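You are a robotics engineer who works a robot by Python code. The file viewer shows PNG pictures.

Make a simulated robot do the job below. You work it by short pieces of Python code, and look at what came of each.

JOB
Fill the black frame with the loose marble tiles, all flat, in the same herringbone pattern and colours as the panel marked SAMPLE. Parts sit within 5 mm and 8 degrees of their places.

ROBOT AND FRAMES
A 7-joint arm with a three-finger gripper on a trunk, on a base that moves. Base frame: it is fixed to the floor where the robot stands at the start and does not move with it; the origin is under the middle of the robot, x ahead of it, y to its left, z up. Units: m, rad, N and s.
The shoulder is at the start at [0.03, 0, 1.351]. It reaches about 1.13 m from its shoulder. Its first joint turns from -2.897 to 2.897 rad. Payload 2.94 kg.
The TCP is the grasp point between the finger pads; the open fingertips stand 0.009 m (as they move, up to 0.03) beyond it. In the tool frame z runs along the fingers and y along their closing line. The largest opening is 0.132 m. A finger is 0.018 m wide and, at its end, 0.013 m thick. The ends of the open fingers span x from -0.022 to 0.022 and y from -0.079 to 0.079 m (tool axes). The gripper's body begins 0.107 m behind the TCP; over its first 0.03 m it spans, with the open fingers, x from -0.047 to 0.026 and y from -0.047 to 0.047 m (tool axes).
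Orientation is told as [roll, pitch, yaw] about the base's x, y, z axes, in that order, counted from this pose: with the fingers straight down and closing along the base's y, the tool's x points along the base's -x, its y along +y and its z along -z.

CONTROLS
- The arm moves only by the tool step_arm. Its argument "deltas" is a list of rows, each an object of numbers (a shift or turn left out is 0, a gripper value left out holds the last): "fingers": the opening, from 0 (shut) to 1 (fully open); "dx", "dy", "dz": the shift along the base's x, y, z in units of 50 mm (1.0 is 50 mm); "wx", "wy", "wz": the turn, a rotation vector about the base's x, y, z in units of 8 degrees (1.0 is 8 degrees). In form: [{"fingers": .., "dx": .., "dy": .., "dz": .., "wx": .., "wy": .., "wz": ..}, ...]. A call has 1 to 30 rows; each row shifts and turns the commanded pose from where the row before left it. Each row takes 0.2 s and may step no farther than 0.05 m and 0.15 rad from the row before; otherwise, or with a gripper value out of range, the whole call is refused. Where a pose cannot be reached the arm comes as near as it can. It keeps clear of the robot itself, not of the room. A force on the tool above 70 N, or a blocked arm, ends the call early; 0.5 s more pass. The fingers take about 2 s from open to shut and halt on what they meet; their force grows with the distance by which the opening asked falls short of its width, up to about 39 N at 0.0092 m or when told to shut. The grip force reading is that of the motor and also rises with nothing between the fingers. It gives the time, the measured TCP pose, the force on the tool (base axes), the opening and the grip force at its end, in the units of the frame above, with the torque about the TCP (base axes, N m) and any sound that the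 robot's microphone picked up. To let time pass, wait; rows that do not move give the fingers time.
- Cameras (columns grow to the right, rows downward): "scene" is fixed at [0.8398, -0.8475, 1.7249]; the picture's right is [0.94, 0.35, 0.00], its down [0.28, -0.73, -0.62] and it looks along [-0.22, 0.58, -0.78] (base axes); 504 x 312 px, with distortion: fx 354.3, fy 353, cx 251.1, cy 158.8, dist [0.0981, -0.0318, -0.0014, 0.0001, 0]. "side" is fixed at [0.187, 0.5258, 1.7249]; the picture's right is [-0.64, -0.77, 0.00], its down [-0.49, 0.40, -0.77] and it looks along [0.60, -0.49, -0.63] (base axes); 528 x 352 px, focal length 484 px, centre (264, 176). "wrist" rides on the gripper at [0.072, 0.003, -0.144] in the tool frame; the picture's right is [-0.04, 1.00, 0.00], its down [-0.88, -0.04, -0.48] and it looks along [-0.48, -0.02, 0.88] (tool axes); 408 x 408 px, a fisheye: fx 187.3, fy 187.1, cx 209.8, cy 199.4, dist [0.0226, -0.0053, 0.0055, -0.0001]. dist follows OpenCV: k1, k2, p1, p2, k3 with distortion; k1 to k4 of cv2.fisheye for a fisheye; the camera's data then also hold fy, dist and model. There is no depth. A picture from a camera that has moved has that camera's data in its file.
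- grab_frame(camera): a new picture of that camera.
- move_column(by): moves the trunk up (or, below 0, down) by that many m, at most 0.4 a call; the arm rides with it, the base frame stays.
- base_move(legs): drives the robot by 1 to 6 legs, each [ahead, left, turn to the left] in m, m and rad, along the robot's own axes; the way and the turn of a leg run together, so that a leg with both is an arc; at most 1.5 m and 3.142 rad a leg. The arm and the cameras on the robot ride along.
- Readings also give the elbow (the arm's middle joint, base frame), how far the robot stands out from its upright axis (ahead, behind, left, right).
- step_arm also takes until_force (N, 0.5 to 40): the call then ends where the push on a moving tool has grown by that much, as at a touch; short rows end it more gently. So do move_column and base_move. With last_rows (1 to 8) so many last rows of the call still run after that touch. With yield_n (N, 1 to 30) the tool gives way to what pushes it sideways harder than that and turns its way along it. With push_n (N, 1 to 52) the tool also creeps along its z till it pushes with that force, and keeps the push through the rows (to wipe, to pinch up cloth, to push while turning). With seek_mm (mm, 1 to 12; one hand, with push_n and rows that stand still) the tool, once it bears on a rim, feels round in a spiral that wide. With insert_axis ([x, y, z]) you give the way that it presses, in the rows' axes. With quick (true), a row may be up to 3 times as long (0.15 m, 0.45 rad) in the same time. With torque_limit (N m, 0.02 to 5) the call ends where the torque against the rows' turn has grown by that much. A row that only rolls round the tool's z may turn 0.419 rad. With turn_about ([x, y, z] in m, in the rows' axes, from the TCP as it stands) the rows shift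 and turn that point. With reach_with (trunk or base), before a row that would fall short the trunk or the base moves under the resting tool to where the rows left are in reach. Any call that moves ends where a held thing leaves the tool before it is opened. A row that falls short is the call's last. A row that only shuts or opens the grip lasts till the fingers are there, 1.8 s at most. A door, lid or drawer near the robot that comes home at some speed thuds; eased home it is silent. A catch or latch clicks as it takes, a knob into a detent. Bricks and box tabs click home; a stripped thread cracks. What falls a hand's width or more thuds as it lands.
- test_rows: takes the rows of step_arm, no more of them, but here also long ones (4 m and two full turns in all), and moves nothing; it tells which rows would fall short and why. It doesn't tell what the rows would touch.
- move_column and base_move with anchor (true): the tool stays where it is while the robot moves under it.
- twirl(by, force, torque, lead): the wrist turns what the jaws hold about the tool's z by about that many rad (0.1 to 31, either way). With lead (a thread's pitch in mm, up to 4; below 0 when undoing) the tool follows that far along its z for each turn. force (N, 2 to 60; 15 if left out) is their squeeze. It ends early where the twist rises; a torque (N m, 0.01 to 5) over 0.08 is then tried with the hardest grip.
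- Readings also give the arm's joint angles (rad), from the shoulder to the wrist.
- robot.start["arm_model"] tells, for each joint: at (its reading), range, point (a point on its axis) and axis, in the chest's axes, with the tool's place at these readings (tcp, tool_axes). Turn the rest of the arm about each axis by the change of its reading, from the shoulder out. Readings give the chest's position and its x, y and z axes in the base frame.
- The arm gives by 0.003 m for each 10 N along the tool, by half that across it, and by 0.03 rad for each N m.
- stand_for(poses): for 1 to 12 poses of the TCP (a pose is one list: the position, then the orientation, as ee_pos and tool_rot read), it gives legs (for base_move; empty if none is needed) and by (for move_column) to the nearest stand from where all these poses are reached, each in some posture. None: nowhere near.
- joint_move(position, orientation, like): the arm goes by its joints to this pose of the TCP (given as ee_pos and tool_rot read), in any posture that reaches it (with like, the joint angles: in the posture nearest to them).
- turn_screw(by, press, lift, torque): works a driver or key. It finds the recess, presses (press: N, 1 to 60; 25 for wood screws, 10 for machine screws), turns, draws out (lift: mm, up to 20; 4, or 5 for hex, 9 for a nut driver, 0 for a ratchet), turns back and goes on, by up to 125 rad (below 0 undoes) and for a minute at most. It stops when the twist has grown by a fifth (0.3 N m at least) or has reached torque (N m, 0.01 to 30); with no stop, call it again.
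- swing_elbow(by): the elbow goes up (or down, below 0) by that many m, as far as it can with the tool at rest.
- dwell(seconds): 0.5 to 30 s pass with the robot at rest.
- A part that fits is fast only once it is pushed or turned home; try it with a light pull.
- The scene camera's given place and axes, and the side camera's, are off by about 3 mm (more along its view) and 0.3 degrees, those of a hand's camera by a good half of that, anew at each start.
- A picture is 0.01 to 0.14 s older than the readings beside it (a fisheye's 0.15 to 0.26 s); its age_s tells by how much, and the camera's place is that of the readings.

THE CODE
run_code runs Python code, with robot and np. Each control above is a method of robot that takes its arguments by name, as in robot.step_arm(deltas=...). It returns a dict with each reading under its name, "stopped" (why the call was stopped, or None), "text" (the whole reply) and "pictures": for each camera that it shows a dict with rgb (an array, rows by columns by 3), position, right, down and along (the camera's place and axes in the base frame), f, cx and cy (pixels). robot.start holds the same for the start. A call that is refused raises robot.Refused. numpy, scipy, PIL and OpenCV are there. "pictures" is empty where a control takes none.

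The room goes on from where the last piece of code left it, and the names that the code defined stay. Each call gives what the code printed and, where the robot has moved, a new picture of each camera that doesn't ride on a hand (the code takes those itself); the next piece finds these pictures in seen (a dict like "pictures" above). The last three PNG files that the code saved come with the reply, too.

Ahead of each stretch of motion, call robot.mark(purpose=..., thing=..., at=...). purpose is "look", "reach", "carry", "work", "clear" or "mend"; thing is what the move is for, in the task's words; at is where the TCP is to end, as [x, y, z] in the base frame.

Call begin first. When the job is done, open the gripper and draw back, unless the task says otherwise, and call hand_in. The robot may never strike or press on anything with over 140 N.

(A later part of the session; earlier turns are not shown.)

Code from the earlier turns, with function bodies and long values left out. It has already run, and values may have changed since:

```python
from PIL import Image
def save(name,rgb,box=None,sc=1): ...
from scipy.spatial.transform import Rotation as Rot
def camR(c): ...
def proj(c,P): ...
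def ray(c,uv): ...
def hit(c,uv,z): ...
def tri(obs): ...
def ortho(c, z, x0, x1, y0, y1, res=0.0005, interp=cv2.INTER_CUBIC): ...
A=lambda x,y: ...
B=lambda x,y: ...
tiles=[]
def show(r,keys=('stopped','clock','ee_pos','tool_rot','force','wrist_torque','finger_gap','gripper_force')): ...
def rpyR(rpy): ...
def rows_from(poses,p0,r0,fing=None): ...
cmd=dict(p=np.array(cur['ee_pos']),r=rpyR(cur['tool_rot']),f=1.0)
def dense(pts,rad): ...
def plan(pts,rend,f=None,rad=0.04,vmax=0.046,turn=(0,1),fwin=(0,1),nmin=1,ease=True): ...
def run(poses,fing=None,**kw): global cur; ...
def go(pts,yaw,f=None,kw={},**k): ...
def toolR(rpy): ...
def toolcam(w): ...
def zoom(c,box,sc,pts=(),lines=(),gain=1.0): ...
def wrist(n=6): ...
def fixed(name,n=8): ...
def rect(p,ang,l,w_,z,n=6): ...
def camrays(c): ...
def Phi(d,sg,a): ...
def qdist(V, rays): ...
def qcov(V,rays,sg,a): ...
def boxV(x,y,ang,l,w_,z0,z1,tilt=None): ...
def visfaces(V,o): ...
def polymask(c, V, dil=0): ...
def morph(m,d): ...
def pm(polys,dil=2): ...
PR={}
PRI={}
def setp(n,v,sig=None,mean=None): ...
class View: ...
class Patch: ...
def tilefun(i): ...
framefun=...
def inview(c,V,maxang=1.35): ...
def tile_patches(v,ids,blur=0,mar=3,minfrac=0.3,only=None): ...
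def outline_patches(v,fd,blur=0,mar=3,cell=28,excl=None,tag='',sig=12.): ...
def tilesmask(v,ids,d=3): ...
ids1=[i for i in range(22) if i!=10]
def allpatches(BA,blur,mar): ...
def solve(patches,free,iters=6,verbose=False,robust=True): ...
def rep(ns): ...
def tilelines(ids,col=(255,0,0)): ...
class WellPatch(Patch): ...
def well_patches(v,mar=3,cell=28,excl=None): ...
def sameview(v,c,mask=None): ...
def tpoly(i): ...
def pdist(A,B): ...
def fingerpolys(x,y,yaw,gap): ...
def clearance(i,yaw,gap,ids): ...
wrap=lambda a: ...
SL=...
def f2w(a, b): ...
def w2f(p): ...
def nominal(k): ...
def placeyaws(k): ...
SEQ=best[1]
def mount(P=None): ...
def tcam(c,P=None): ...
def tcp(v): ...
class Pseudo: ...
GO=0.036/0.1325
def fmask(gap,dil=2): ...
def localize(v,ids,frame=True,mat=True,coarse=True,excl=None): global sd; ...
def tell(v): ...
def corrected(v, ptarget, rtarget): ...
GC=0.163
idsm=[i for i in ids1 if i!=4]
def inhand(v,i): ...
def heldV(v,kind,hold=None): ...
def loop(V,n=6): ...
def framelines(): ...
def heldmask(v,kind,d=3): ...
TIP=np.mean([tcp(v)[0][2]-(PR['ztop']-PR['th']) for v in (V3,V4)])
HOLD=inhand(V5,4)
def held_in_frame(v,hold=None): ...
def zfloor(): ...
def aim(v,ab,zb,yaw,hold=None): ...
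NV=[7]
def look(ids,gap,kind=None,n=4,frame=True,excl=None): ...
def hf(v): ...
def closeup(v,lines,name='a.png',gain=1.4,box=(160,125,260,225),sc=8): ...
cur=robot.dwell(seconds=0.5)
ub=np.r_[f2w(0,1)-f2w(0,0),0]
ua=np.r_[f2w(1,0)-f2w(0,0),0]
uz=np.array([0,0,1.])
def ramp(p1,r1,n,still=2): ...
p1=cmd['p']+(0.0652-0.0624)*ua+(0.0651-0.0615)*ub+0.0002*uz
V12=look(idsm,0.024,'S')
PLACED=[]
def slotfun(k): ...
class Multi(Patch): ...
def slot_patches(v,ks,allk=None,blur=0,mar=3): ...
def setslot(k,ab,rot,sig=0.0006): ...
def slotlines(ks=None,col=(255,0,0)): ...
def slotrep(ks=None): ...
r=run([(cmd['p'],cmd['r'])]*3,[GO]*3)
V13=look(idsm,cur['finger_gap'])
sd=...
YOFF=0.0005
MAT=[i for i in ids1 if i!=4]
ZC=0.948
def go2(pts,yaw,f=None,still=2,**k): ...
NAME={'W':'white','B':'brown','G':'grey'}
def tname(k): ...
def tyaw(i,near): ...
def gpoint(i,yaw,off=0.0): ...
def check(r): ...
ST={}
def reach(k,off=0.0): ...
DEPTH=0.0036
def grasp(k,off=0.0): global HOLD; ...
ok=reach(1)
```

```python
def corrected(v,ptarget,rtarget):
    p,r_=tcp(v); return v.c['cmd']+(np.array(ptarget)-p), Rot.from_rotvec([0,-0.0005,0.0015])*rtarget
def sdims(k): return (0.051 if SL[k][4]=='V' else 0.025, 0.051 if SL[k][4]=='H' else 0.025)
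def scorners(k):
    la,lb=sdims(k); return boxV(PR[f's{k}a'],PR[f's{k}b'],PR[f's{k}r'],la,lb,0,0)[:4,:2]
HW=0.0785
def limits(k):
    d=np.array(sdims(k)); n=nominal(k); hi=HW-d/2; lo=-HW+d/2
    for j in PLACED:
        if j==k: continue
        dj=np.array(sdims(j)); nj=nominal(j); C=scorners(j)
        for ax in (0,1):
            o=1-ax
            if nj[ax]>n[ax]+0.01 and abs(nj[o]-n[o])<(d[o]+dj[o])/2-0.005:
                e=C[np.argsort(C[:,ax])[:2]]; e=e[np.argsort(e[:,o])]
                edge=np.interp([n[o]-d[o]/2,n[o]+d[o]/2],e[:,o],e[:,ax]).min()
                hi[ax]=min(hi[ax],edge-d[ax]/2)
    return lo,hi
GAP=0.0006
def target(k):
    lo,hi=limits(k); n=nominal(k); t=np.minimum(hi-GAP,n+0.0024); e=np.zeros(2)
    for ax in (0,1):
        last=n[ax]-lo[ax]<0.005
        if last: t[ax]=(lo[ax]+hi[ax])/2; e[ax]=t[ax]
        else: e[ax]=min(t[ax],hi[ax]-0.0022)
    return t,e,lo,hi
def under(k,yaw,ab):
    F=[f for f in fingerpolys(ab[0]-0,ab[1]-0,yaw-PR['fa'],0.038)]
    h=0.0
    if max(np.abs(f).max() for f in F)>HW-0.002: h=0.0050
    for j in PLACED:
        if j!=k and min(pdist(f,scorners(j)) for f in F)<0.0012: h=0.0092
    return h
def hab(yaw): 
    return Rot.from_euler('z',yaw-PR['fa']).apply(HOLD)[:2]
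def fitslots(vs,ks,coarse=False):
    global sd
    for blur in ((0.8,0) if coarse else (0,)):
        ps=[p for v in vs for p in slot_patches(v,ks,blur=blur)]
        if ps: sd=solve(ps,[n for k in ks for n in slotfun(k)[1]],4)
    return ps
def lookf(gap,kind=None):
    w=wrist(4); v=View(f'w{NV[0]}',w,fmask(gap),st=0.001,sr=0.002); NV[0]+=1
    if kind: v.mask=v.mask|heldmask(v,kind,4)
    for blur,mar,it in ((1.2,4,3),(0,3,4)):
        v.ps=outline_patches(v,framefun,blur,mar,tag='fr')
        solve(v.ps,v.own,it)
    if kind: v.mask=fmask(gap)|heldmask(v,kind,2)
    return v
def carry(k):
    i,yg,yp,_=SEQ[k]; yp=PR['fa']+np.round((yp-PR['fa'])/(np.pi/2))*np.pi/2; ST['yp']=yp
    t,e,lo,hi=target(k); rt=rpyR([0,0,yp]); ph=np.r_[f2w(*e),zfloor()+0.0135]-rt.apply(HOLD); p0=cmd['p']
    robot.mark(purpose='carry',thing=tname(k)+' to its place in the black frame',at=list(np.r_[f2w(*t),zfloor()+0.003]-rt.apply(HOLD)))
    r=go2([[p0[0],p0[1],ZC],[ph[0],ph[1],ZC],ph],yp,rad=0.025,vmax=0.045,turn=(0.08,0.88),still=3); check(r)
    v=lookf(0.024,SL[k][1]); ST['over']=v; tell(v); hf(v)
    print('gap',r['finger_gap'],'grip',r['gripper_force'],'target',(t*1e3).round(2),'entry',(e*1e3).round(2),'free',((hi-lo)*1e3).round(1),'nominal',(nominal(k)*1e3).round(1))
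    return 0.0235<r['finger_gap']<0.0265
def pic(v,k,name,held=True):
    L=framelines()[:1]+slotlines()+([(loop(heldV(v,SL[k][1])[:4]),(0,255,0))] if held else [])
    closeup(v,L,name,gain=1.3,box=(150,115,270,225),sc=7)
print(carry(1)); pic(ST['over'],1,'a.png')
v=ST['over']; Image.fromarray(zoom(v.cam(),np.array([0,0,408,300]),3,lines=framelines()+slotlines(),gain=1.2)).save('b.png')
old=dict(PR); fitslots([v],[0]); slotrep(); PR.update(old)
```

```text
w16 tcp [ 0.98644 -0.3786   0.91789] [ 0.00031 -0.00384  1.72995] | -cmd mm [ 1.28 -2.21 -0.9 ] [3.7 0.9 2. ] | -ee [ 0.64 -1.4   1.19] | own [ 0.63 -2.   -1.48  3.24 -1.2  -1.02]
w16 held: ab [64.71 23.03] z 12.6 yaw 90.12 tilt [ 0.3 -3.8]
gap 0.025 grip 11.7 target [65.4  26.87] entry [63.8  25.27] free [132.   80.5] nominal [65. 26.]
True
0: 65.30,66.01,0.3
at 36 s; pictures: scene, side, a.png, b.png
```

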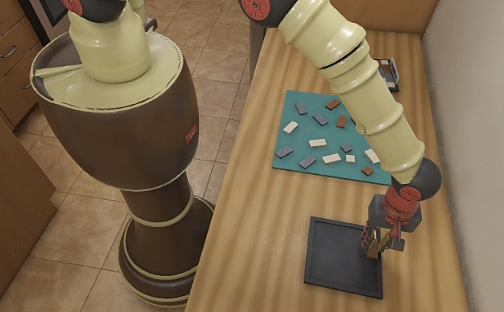

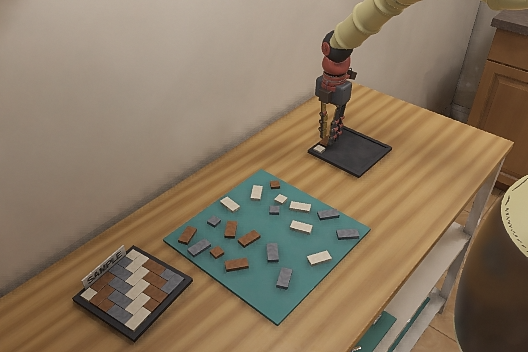

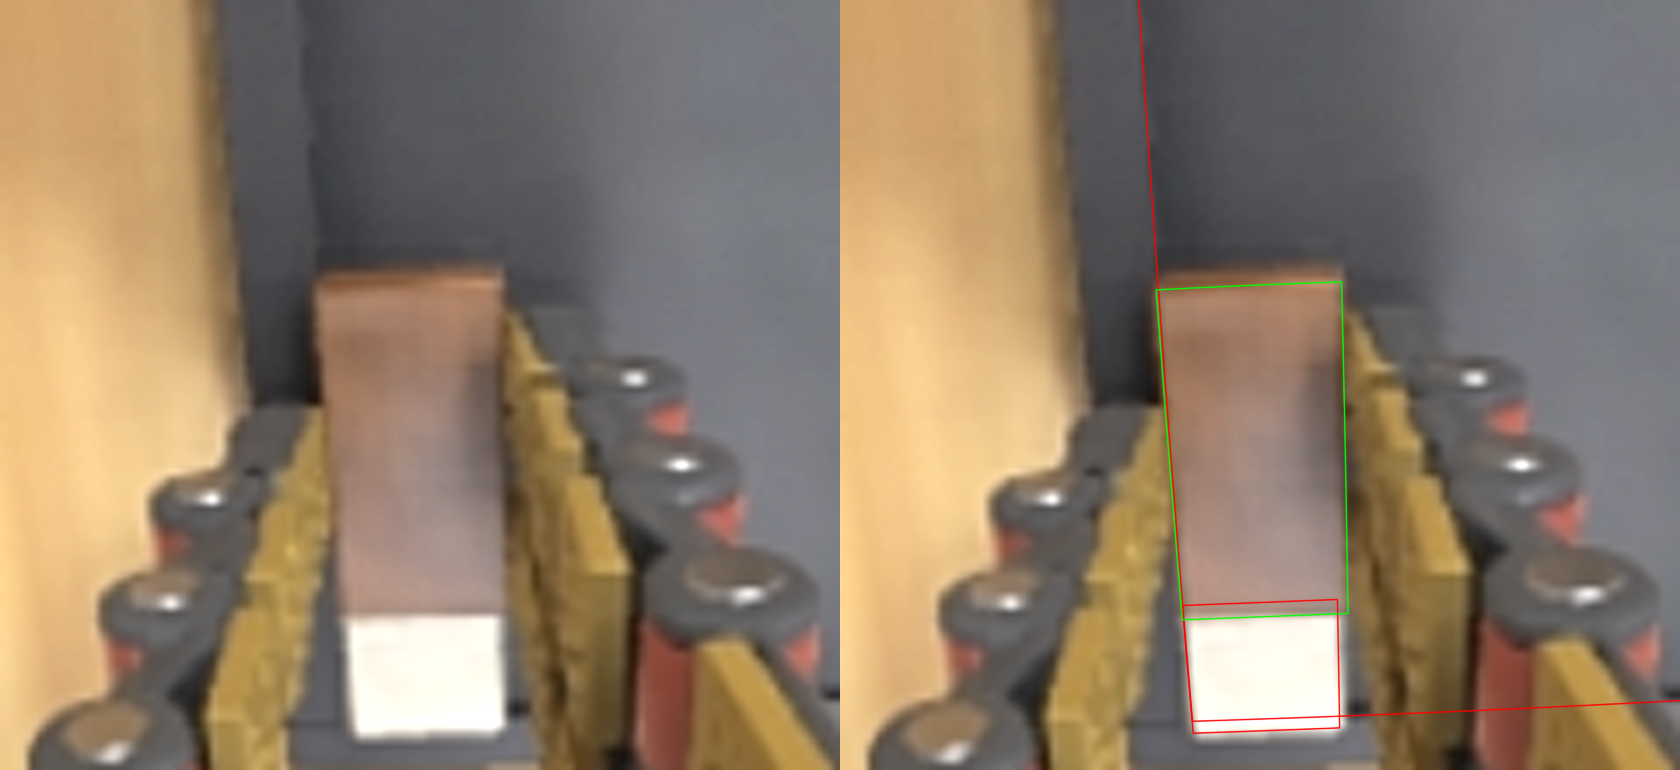

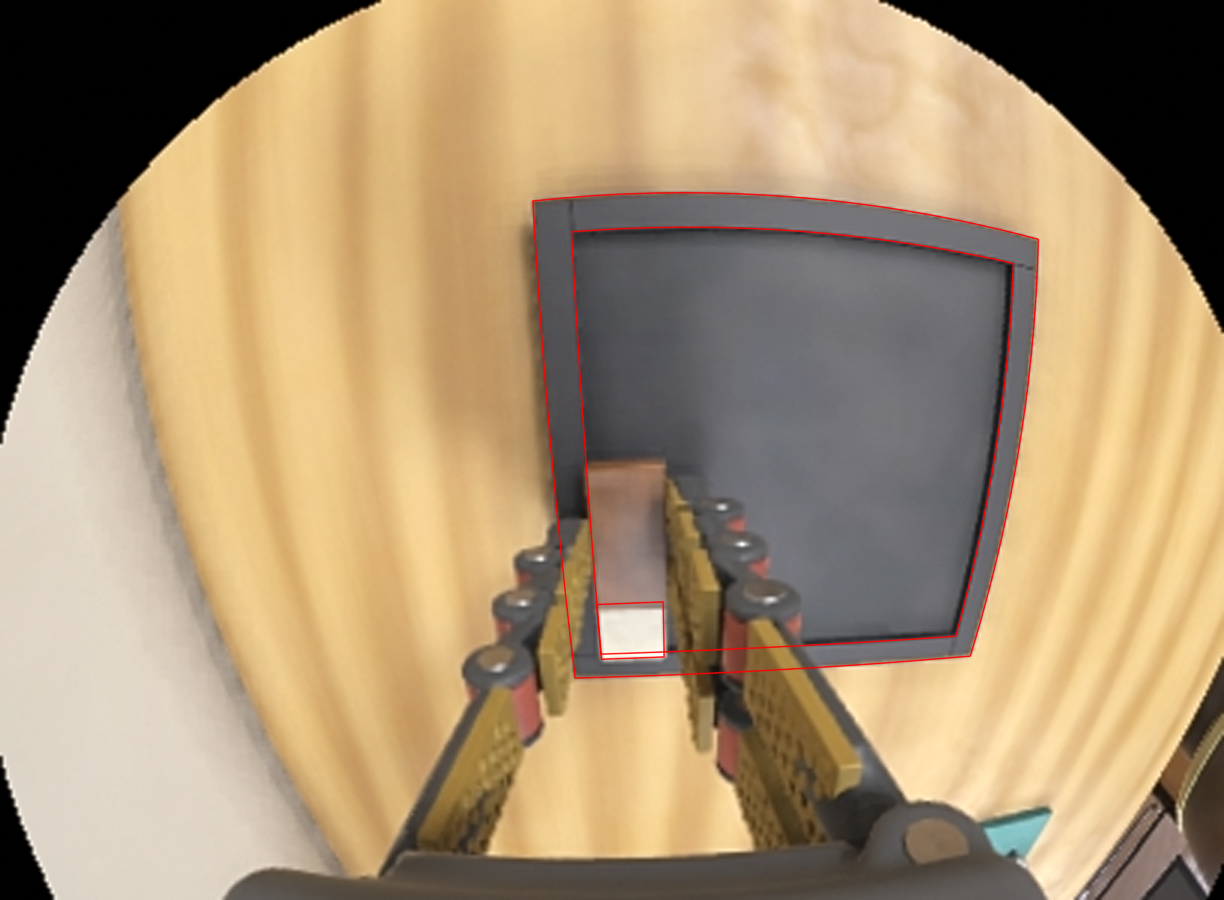

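```python
def relz(k,ab):
    # height of the tile's bottom at release: the fingertips stay clear of what is under them
    h=under(k,ST['yp'],ab-hab(ST['yp'])); return max(0.0008,h+0.0009-(-HOLD[2]-TIP))
def lower(k,to_target=False):
    t,e,lo,hi=target(k); zb=max(relz(k,t),relz(k,e)); ST['zb']=zb; v=ST['over']
    pc,rc=aim(v,e,zb,ST['yp']); p0=cmd['p']; dz=p0[2]-pc[2]
    poses=[(np.r_[pc[:2],p0[2]-0.001],rc),(np.r_[pc[:2],p0[2]-0.45*dz],rc),(np.r_[pc[:2],p0[2]-0.85*dz],rc),(pc,rc)]
    if to_target:
        pt,_=aim(v,t,zb,ST['yp']); poses[-1]=(pc+(pt-pc)*0.25,rc); poses+=[(pc+(pt-pc)*0.7,rc),(pt,rc)]
    r=run(poses+[poses[-1]]*2); check(r)
    v=lookf(0.024,SL[k][1]); ST['low']=v; tell(v); hf(v); print('zb',round(zb*1e3,2),'mean force',r.get('mean force'))
    ab,z,_,_=held_in_frame(v)
    return abs(z-zb)<0.001 and np.abs(r.get('mean force',r['force'])).max()<1.5
def slide(k):
    t,e,lo,hi=target(k); v=ST['low']; pc,rc=aim(v,t,ST['zb'],ST['yp'])
    n=2 if np.linalg.norm(pc-cmd['p'])>0.001 else 1
    r=run(ramp(pc,rc,n,2)); check(r)
    v=lookf(0.024,SL[k][1]); ST['low']=v; tell(v); hf(v); print('target',(t*1e3).round(2),'mean force',r.get('mean force'))
    ab,z,_,_=held_in_frame(v)
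    return abs(z-ST['zb'])<0.001 and np.abs(ab-t).max()<0.0005 and np.abs(r.get('mean force',r['force'])).max()<1.5
REL={}
def release(k):
    v0=ST['low']; ab,z,ang,_=held_in_frame(v0)
    robot.mark(purpose='clear',thing=tname(k),at=list(cmd['p']))
    r=run([(cmd['p'],cmd['r'])]*2,[GO]*2); check(r)
    v=lookf(r['finger_gap']); ST['rel']=v; tell(v)
    setslot(k,ab,np.radians((ang+45)%90-45)); ps=fitslots([v],[k],True)
    m=np.array([PR[f's{k}a'],PR[f's{k}b']]); d=Rot.from_euler('z',-(ST['yp']-PR['fa'])).apply(np.r_[m-ab,0])[:2]
    REL[k]=dict(ab=ab,m=m,d=d,v=v,z=z)
    slotrep([k]); print('seen - expected, hand axes',(d*1e3).round(2),'rms',[round(float(p.rms),1) for p in ps],'force',r['force'],'gap',r['finger_gap'])
    return np.abs(d).max()<0.001 and abs(PR[f's{k}r'])<0.03
ok=lower(1); print(ok); pic(ST['low'],1,'a.png')
if ok: ok=slide(1); print(ok); pic(ST['low'],1,'b.png')
if ok: print(release(1)); pic(ST['rel'],1,'c.png',False)
```

```text
w17 tcp [ 0.98496 -0.37444  0.90718] [ 0.00266 -0.00473  1.72889] | -cmd mm [ 1.08 -0.26  0.19] [ 4.3  3.9 -0.5] | -ee [-0.94  0.16 -0.02] | own [ 1.82 -0.63 -0.65  1.35  0.07 -1.69]
w17 held: ab [63.81 27.4 ] z 1.89 yaw 90.06 tilt [ 2.7 -4.7]
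zb 0.8 mean force [0.32, -0.28, -0.6]
False
at 37 s; pictures: scene, side, a.png
```

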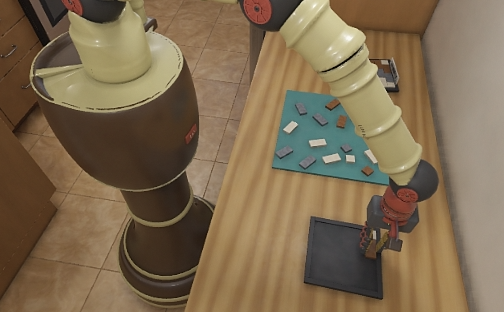

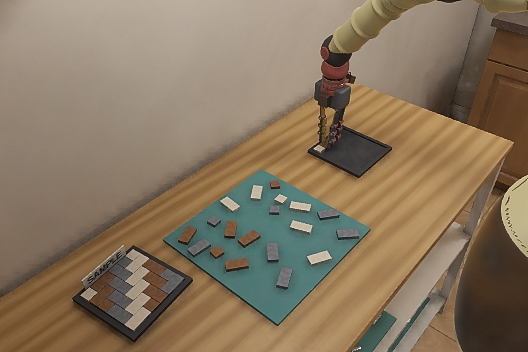

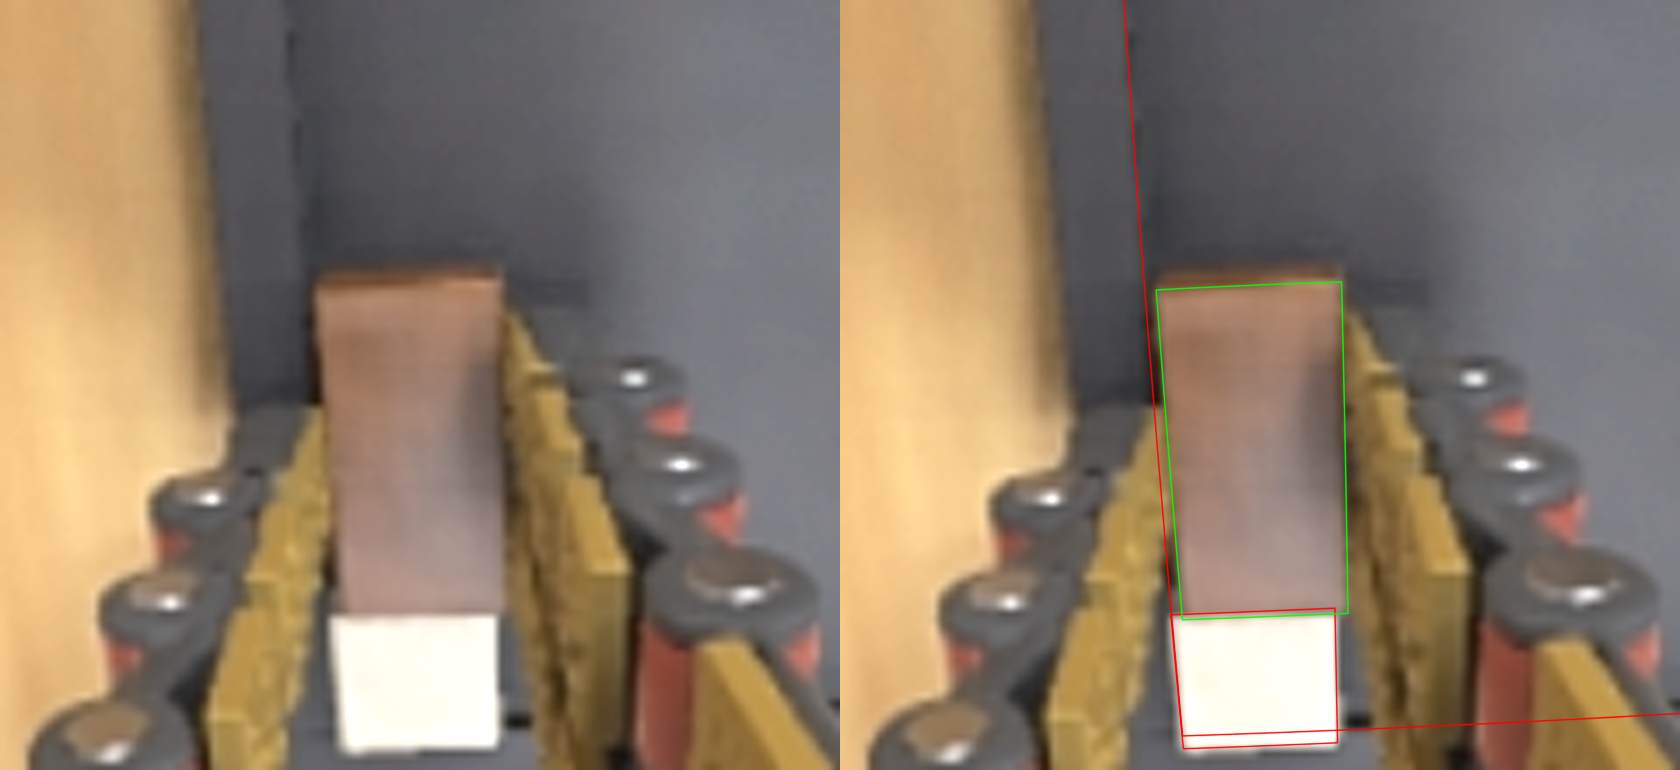

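```python
ok=slide(1); print(ok); pic(ST['low'],1,'b.png')
if ok: print(release(1)); pic(ST['rel'],1,'c.png',False)
```

```text
w18 tcp [ 0.98677 -0.37473  0.90691] [ 0.00152 -0.00512  1.72938] | -cmd mm [ 1.36 -0.43  1.01] [ 4.8  2.8 -0. ] | -ee [-0.13 -0.43  0.71] | own [ 1.51 -1.39 -0.16  1.8  -0.52 -0.6 ]
w18 held: ab [65.59 26.85] z 1.62 yaw 90.08 tilt [ 1.5 -5.1]
target [65.4  26.87] mean force [0.01, -0.25, 0.14]
True
w19 tcp [ 0.98658 -0.37374  0.90695] [ 0.00219 -0.00474  1.72943] | -cmd mm [1.17 0.56 1.05] [4.3 3.4 0. ] | -ee [-0.52  0.76 -0.05] | own [ 1.91  0.27 -0.98  3.44  0.36  0.6 ]
1: 65.76,27.08,-0.1
seen - expected, hand axes [ 0.23 -0.17] rms [11.4] force [-0.2, 0.9, 0.5] gap 0.0359
True
at 39 s; pictures: scene, side, b.png, c.png
```

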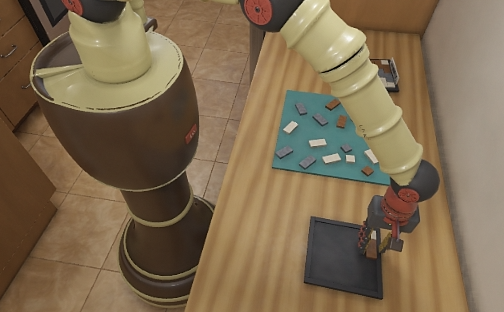

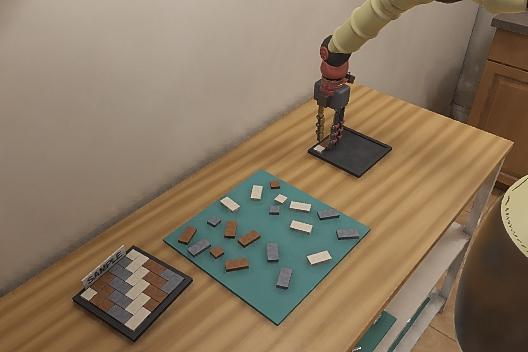

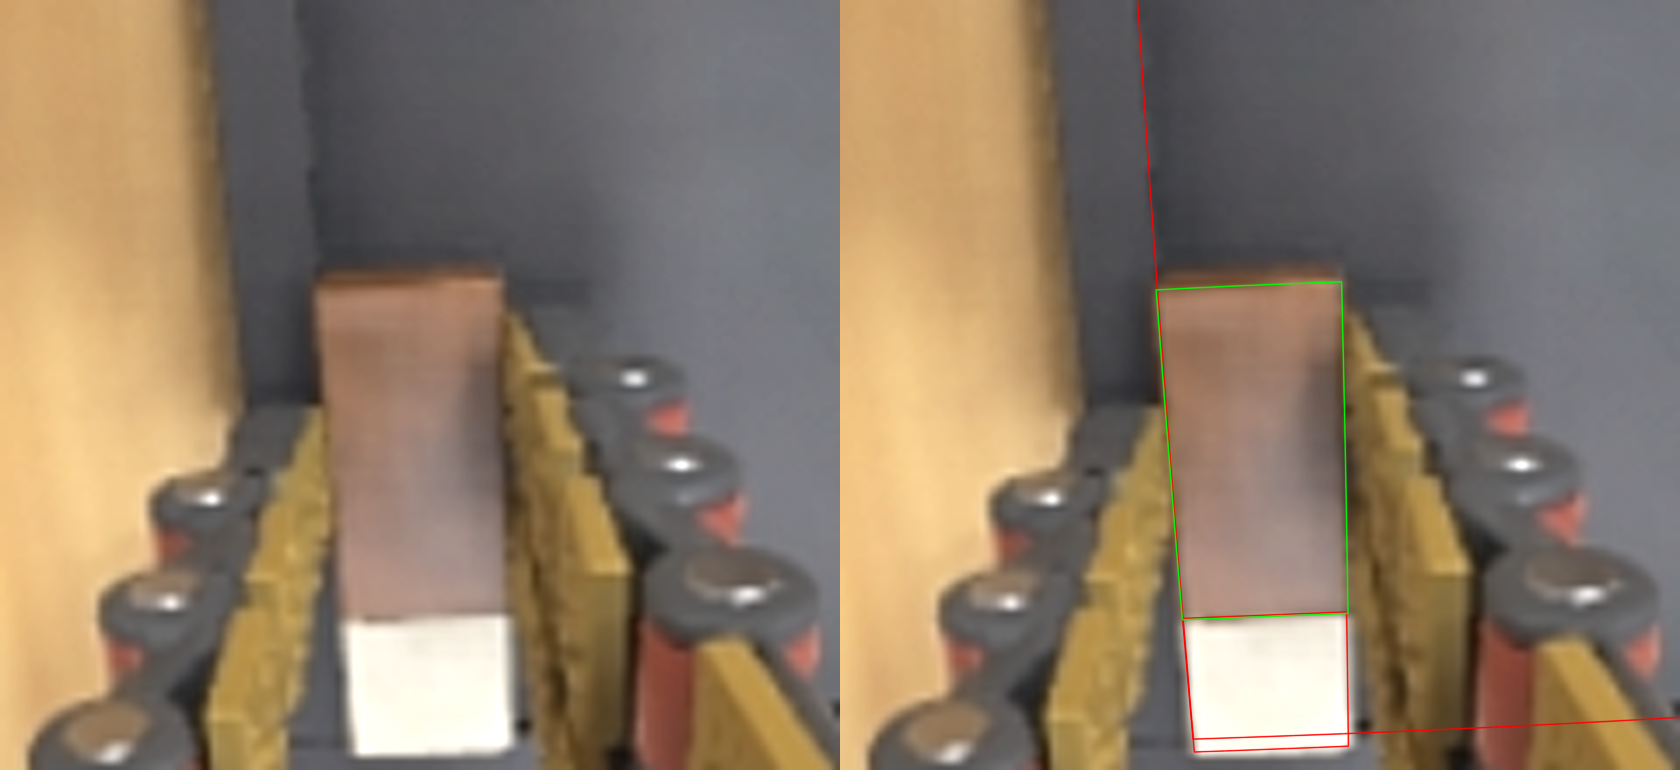

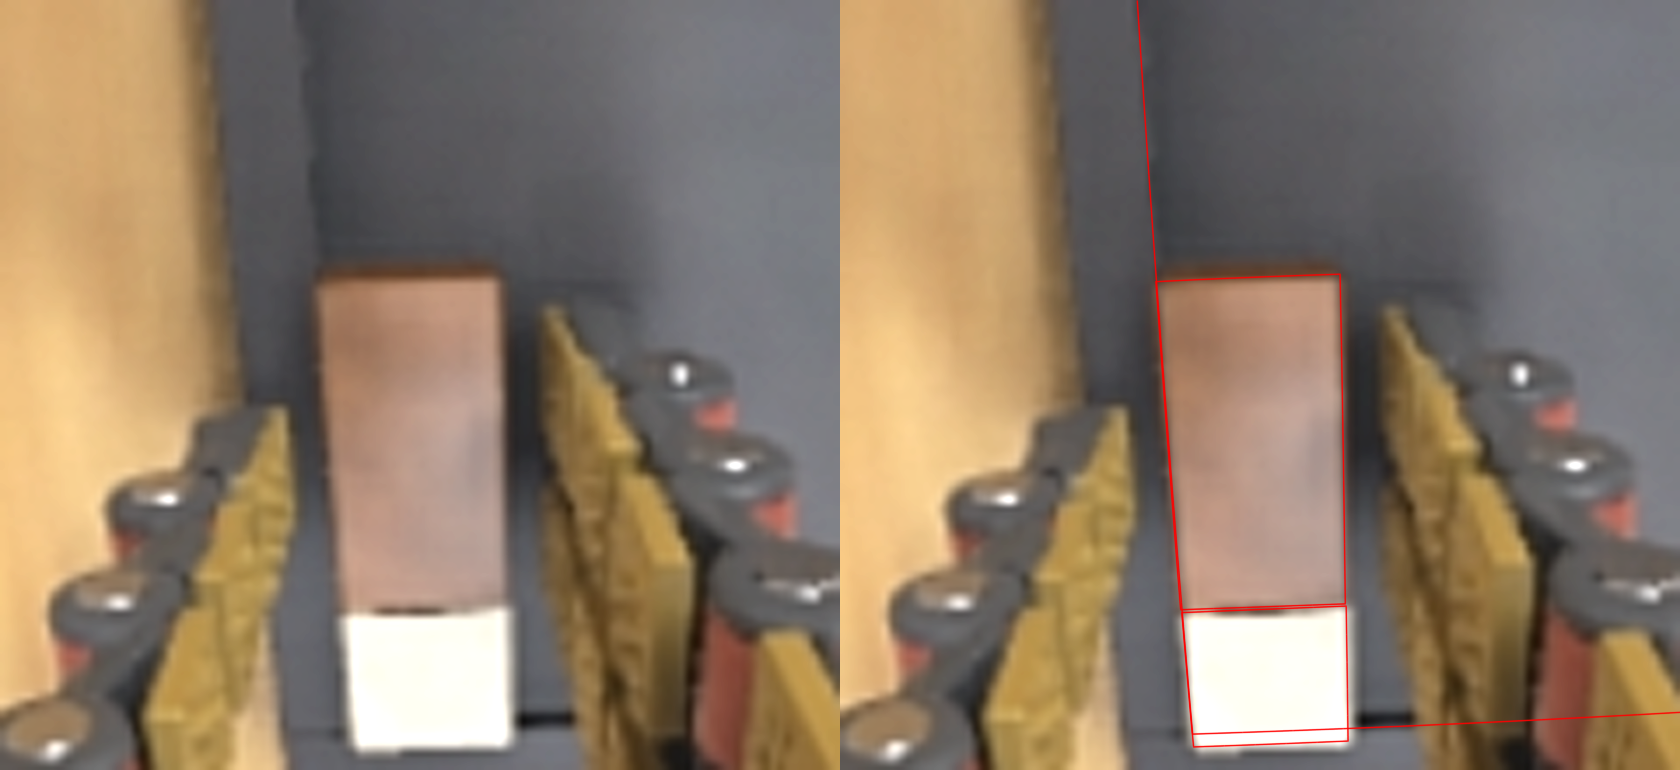

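```python
ERR={0:np.array([0.1,-0.22,-0.4])*1e-3,1:np.array([1.2,-0.05,0.4])*1e-3,-1:np.array([0.0,0.6,0.0])*1e-3}
def ycls(): return int(np.round((ST['yp']-PR['fa'])/(np.pi/2)))
def verr(v): return tcp(v)[0]-v.c['cmd']
def aim2(err,ab,zb):
    rt=rpyR([0,0,ST['yp']]); pt=np.r_[f2w(*ab),zfloor()+zb]-rt.apply(HOLD)
    return pt-err, Rot.from_rotvec([0,-0.0005,0.001])*rt
def learn(v): ERR[ycls()]=0.75*ERR[ycls()]+0.25*verr(v)
def plan(pts,rend,f=None,rad=0.04,vmax=0.046,turn=(0,1),fwin=(0,1),nmin=1,ease=True):
    P=dense([cmd['p']]+list(pts),rad); sl=np.r_[0,np.cumsum(np.linalg.norm(np.diff(P,axis=0),axis=1))]; L=sl[-1]
    rv=(rend*cmd['r'].inv()).as_rotvec()
    for n in range(nmin,28):
        j=np.arange(n)
        v=np.minimum(1,np.minimum((j+0.5)/2.2,((n-j-0.3)/3.6)**1.3)) if ease else np.ones(n)
        u=np.cumsum(v)/v.sum()
        Q=np.stack([np.interp(u*L,sl,P[:,k]) for k in range(3)],1) if L>1e-9 else np.tile(P[-1],(n,1))
        a=np.clip((u-turn[0])/(turn[1]-turn[0]),0,1)
        if np.max(np.diff(np.r_[0,u]))*L<=vmax and np.max(np.diff(np.r_[0,a]))*np.linalg.norm(rv)<=0.145: break
    else: raise Exception('too long')
    poses=[(Q[i],Rot.from_rotvec(rv*a[i])*cmd['r']) for i in range(n)]
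    fing=None
    if f is not None:
        b=np.clip((u-fwin[0])/(fwin[1]-fwin[0]),0,1); fing=cmd['f']+(f-cmd['f'])*b
    return poses,fing
def carry(k):
    i,yg,yp,_=SEQ[k]; yp=PR['fa']+np.round((yp-PR['fa'])/(np.pi/2))*np.pi/2; ST['yp']=yp
    t,e,lo,hi=target(k); ph,rc=aim2(ERR[ycls()],e,0.0135); p0=cmd['p']
    robot.mark(purpose='carry',thing=tname(k)+' to its place in the black frame',at=list(aim2(0,t,relz(k,t))[0]))
    r=go2([[p0[0],p0[1],ZC],[ph[0],ph[1],ZC],ph],rc,rad=0.025,vmax=0.045,turn=(0.08,0.88),still=2); check(r)
    v=lookf(0.024,SL[k][1]); ST['over']=v; tell(v); hf(v)
    print('gap',r['finger_gap'],'grip',r['gripper_force'],'target',(t*1e3).round(2),'entry',(e*1e3).round(2),'free',((hi-lo)*1e3).round(1),'nominal',(nominal(k)*1e3).round(1))
    return 0.0235<r['finger_gap']<0.0265 and np.abs(verr(v)-ERR[ycls()]).max()<0.003
def lower(k):
    t,e,lo,hi=target(k); zb=max(relz(k,t),relz(k,e)); ST['zb']=zb; v=ST['over']
    pc,rc=aim2(ERR[ycls()]+np.array([0.3,0.1,0.2])*(verr(v)-ERR[ycls()]),e,zb+0.0003); p0=cmd['p']; dz=p0[2]-pc[2]
    poses=[(np.r_[pc[:2],p0[2]-0.3*dz],rc),(np.r_[pc[:2],p0[2]-0.7*dz],rc),(pc,rc)]
    r=run(poses+[poses[-1]]*2); check(r)
    v=lookf(0.024,SL[k][1]); ST['low']=v; tell(v); hf(v); print('zb',round(zb*1e3,2),'mean force',r.get('mean force'))
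    ab,z,_,_=held_in_frame(v); ok=abs(z-zb)<0.0018 and np.abs(r.get('mean force',r['force'])).max()<1.5
    if ok: learn(v)
    return ok
def slide(k):
    t,e,lo,hi=target(k); v=ST['low']; pc,rc=aim2(0.6*verr(v)+0.4*ERR[ycls()],t,ST['zb'])
    n=2 if np.linalg.norm(pc-cmd['p'])>0.001 else 1
    r=run(ramp(pc,rc,n,2)); check(r)
    v=lookf(0.024,SL[k][1]); ST['low']=v; tell(v); hf(v); print('target',(t*1e3).round(2),'mean force',r.get('mean force'))
    ab,z,_,_=held_in_frame(v); f=np.abs(r.get('mean force',r['force'])).max()<1.5
    if f: learn(v)
    return -0.0009<z-ST['zb']<0.0013 and np.abs(ab-t).max()<0.0007 and f
def visfrac(v,k):
    c=v.cam(); uv=np.round(proj(c,loop(slotfun(k)[0](PR)[:4],12))).astype(int); ok=(uv>=0).all(1)&(uv<408).all(1)
    return (~v.mask[uv[ok,1],uv[ok,0]]).sum()/len(uv)
def refresh(v,gain=0.4,skip=()):
    ks=[k for k in PLACED if visfrac(v,k)>0.85]
    if not ks: return
    old=dict(PR)
    for k in ks:
        for n,sg in zip(slotfun(k)[1],(0.0003,0.0003,0.01)): PRI[n]=(PR[n],sg)
    fitslots([v],ks); msg=[]
    for k in ks:
        d=[PR[n]-old[n] for n in slotfun(k)[1]]; msg.append(f'{k}:{d[0]*1e3:.1f},{d[1]*1e3:.1f}')
        gk=0.9 if max(abs(d[0]),abs(d[1]))>0.0008 else gain
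        for n,dd in zip(slotfun(k)[1],d): PR[n]=old[n]+gk*dd
    print('refresh',' '.join(msg))
refresh(ST['rel']); slotrep()
def fetch(k,off=0.0):
    ok=reach(k,off)
    if not ok:
        Image.fromarray(zoom(ST['hover'].cam(),np.array([0,0,408,300]),3,lines=tilelines(MAT))).save('a.png'); return False
    ok=grasp(k,off)
    if not ok:
        v=ST['grasp']; closeup(v,[(loop(heldV(v,SL[k][1])[:4]),(0,255,0))],'a.png',gain=1.1); return False
    ok=carry(k); pic(ST['over'],k,'a.png'); return ok
print(fetch(2))
```

```text
refresh 0:-0.2,0.7 1:-0.0,0.3
0: 65.55,65.79,0.1; 1: 65.75,27.21,-0.1
w20 tcp [0.83041 0.04702 0.92066] [ 0.00369 -0.00428  1.59276] | -cmd mm [ 2.58  0.34 -0.34] [4.2 3.8 3.2] | -ee [-0.39  1.62  0.06] | own [ 1.74  1.87 -0.14  2.41  0.35  0.3 ]
tile 12 refit mm/mrad [ 0.34  0.25 -2.73] rms 8.8 bad []
w21 tcp [0.82733 0.04624 0.90563] [ 0.00083 -0.0026   1.59182] | -cmd mm [ 1.37 -0.27  0.31] [2.6 1.4 2.4] | -ee [-1.37  1.24  0.13] | own [ 1.87  0.52 -0.25  0.94  0.34  1.67]
gap 0.0253 grip 11.2 force [0.0, 0.0, 0.4] HOLD [  0.48   0.5  -37.56] depth 2.95
w22 tcp [ 0.95781 -0.35887  0.91821] [-0.00177 -0.00529  1.72829] | -cmd mm [ 2.89 -3.1  -0.64] [ 5.5 -0.4 -0.6] | -ee [ 1.01 -0.37 -0.19] | own [ 1.11 -1.74 -0.17  2.95 -0.72  0.01]
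w22 held: ab [39.59 47.72] z 12.46 yaw 90.02 tilt [-1.8 -5.3]
gap 0.0253 grip 11.6 target [39.93 52.4 ] entry [38.33 50.8 ] free [106.5 106. ] nominal [39. 52.]
False
at 50 s; pictures: scene, side, a.png
```

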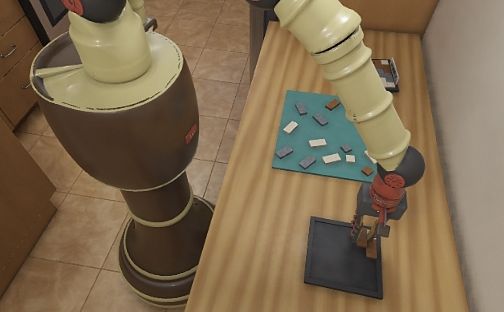

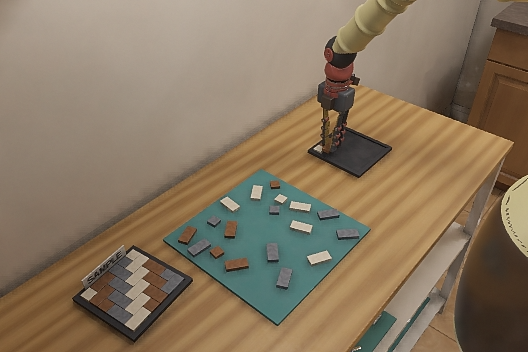

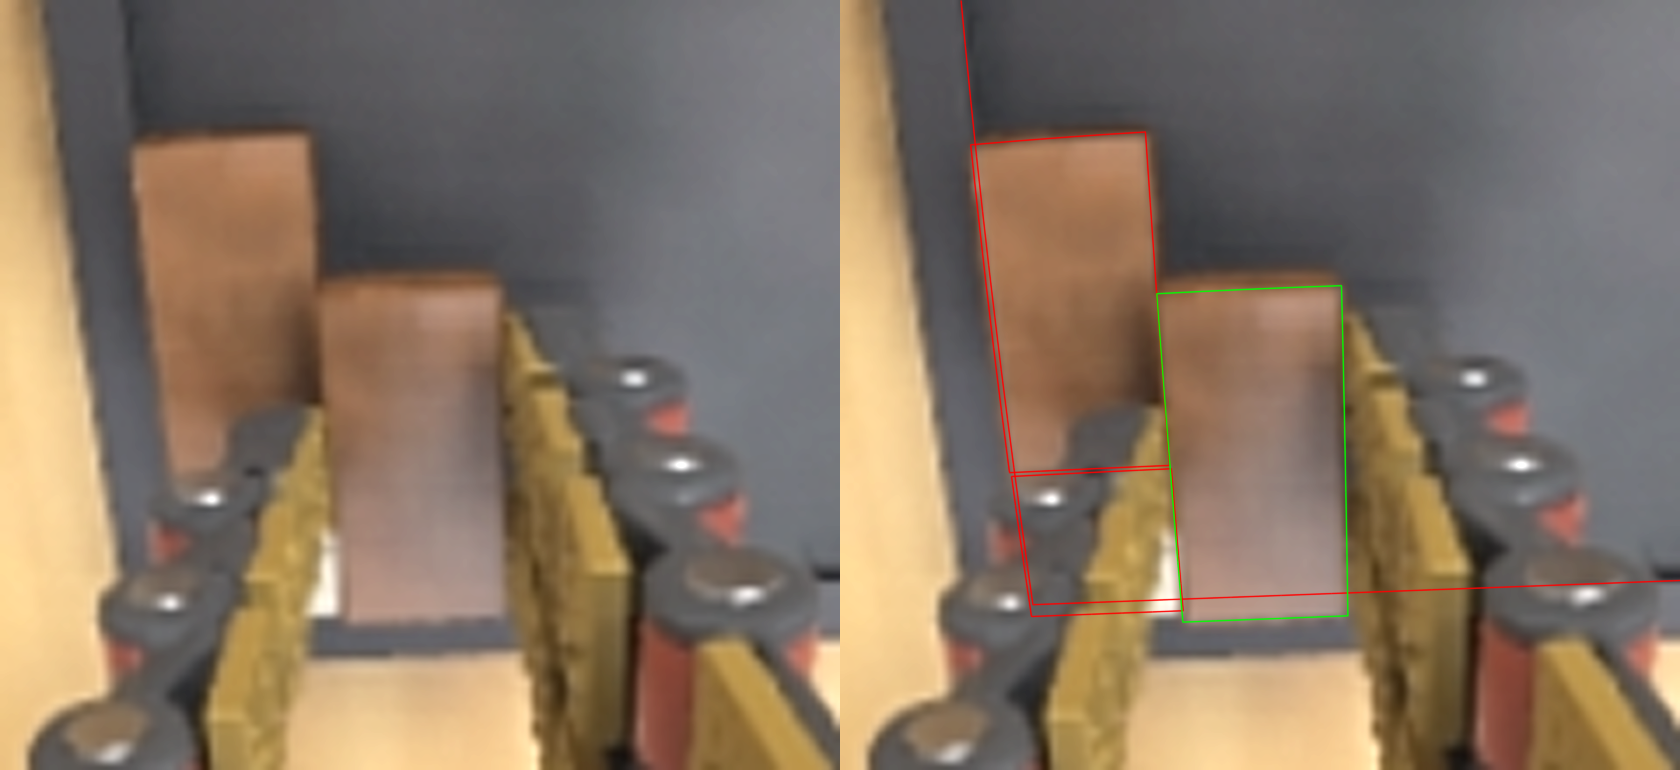

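```python
def target(k):
    lo,hi=limits(k); n=nominal(k); t=np.minimum(hi-GAP,n+0.0024); e=np.zeros(2)
    for ax in (0,1):
        last=n[ax]-lo[ax]<0.005
        if last: t[ax]=(lo[ax]+hi[ax])/2; e[ax]=t[ax]
        else: e[ax]=min(t[ax],hi[ax]-(0.0028,0.0022)[ax])
    return t,e,lo,hi
def place(k):
    ok=lower(k); pic(ST['low'],k,'b.png')
    if not ok: print('STOP after lower'); return False
    ok=slide(k); pic(ST['low'],k,'b.png')
    if not ok: print('STOP after slide'); return False
    ok=release(k); refresh(ST['rel']); pic(ST['rel'],k,'c.png',False); return ok
print(place(2)); slotrep()
```

```text
w23 tcp [ 0.95559 -0.35611  0.90947] [-0.00019 -0.00582  1.72786] | -cmd mm [ 1.77 -0.55 -0.22] [ 5.8  1.2 -1. ] | -ee [-0.51 -0.11 -0.63] | own [ 1.69  0.98 -2.15  3.78  1.09 -0.33]
w23 held: ab [37.77 50.81] z 3.72 yaw 90.0 tilt [-0.2 -5.8]
zb 3.84 mean force [0.22, -0.06, -0.27]
w24 tcp [ 0.95724 -0.35482  0.90966] [-0.00216 -0.00672  1.72826] | -cmd mm [ 1.39 -1.24  0.04] [ 7.  -0.6 -0.6] | -ee [ 0.14 -0.42  0.76] | own [ 1.11 -1.6  -0.04  2.96 -3.26  0.15]
w24 held: ab [39.68 51.86] z 3.91 yaw 90.02 tilt [-2.2 -6.7]
target [39.93 52.4 ] mean force [-0.15, 0.04, -0.14]
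w25 tcp [ 0.95775 -0.35486  0.90987] [-0.00045 -0.00668  1.72825] | -cmd mm [ 1.91 -1.27  0.25] [ 6.7  1.1 -0.7] | -ee [ 0.35 -0.06  0.77] | own [ 1.57 -1.19 -0.12  2.55 -2.42  0.3 ]
2: 40.28,51.84,-0.2
seen - expected, hand axes [-0.02 -0.61] rms [8.4] force [-0.2, 0.4, -0.8] gap 0.0363
refresh 2:-0.0,-0.0
True
0: 65.55,65.79,0.1; 1: 65.75,27.21,-0.1; 2: 40.28,51.84,-0.2
at 53 s; pictures: scene, side, b.png, c.png
```

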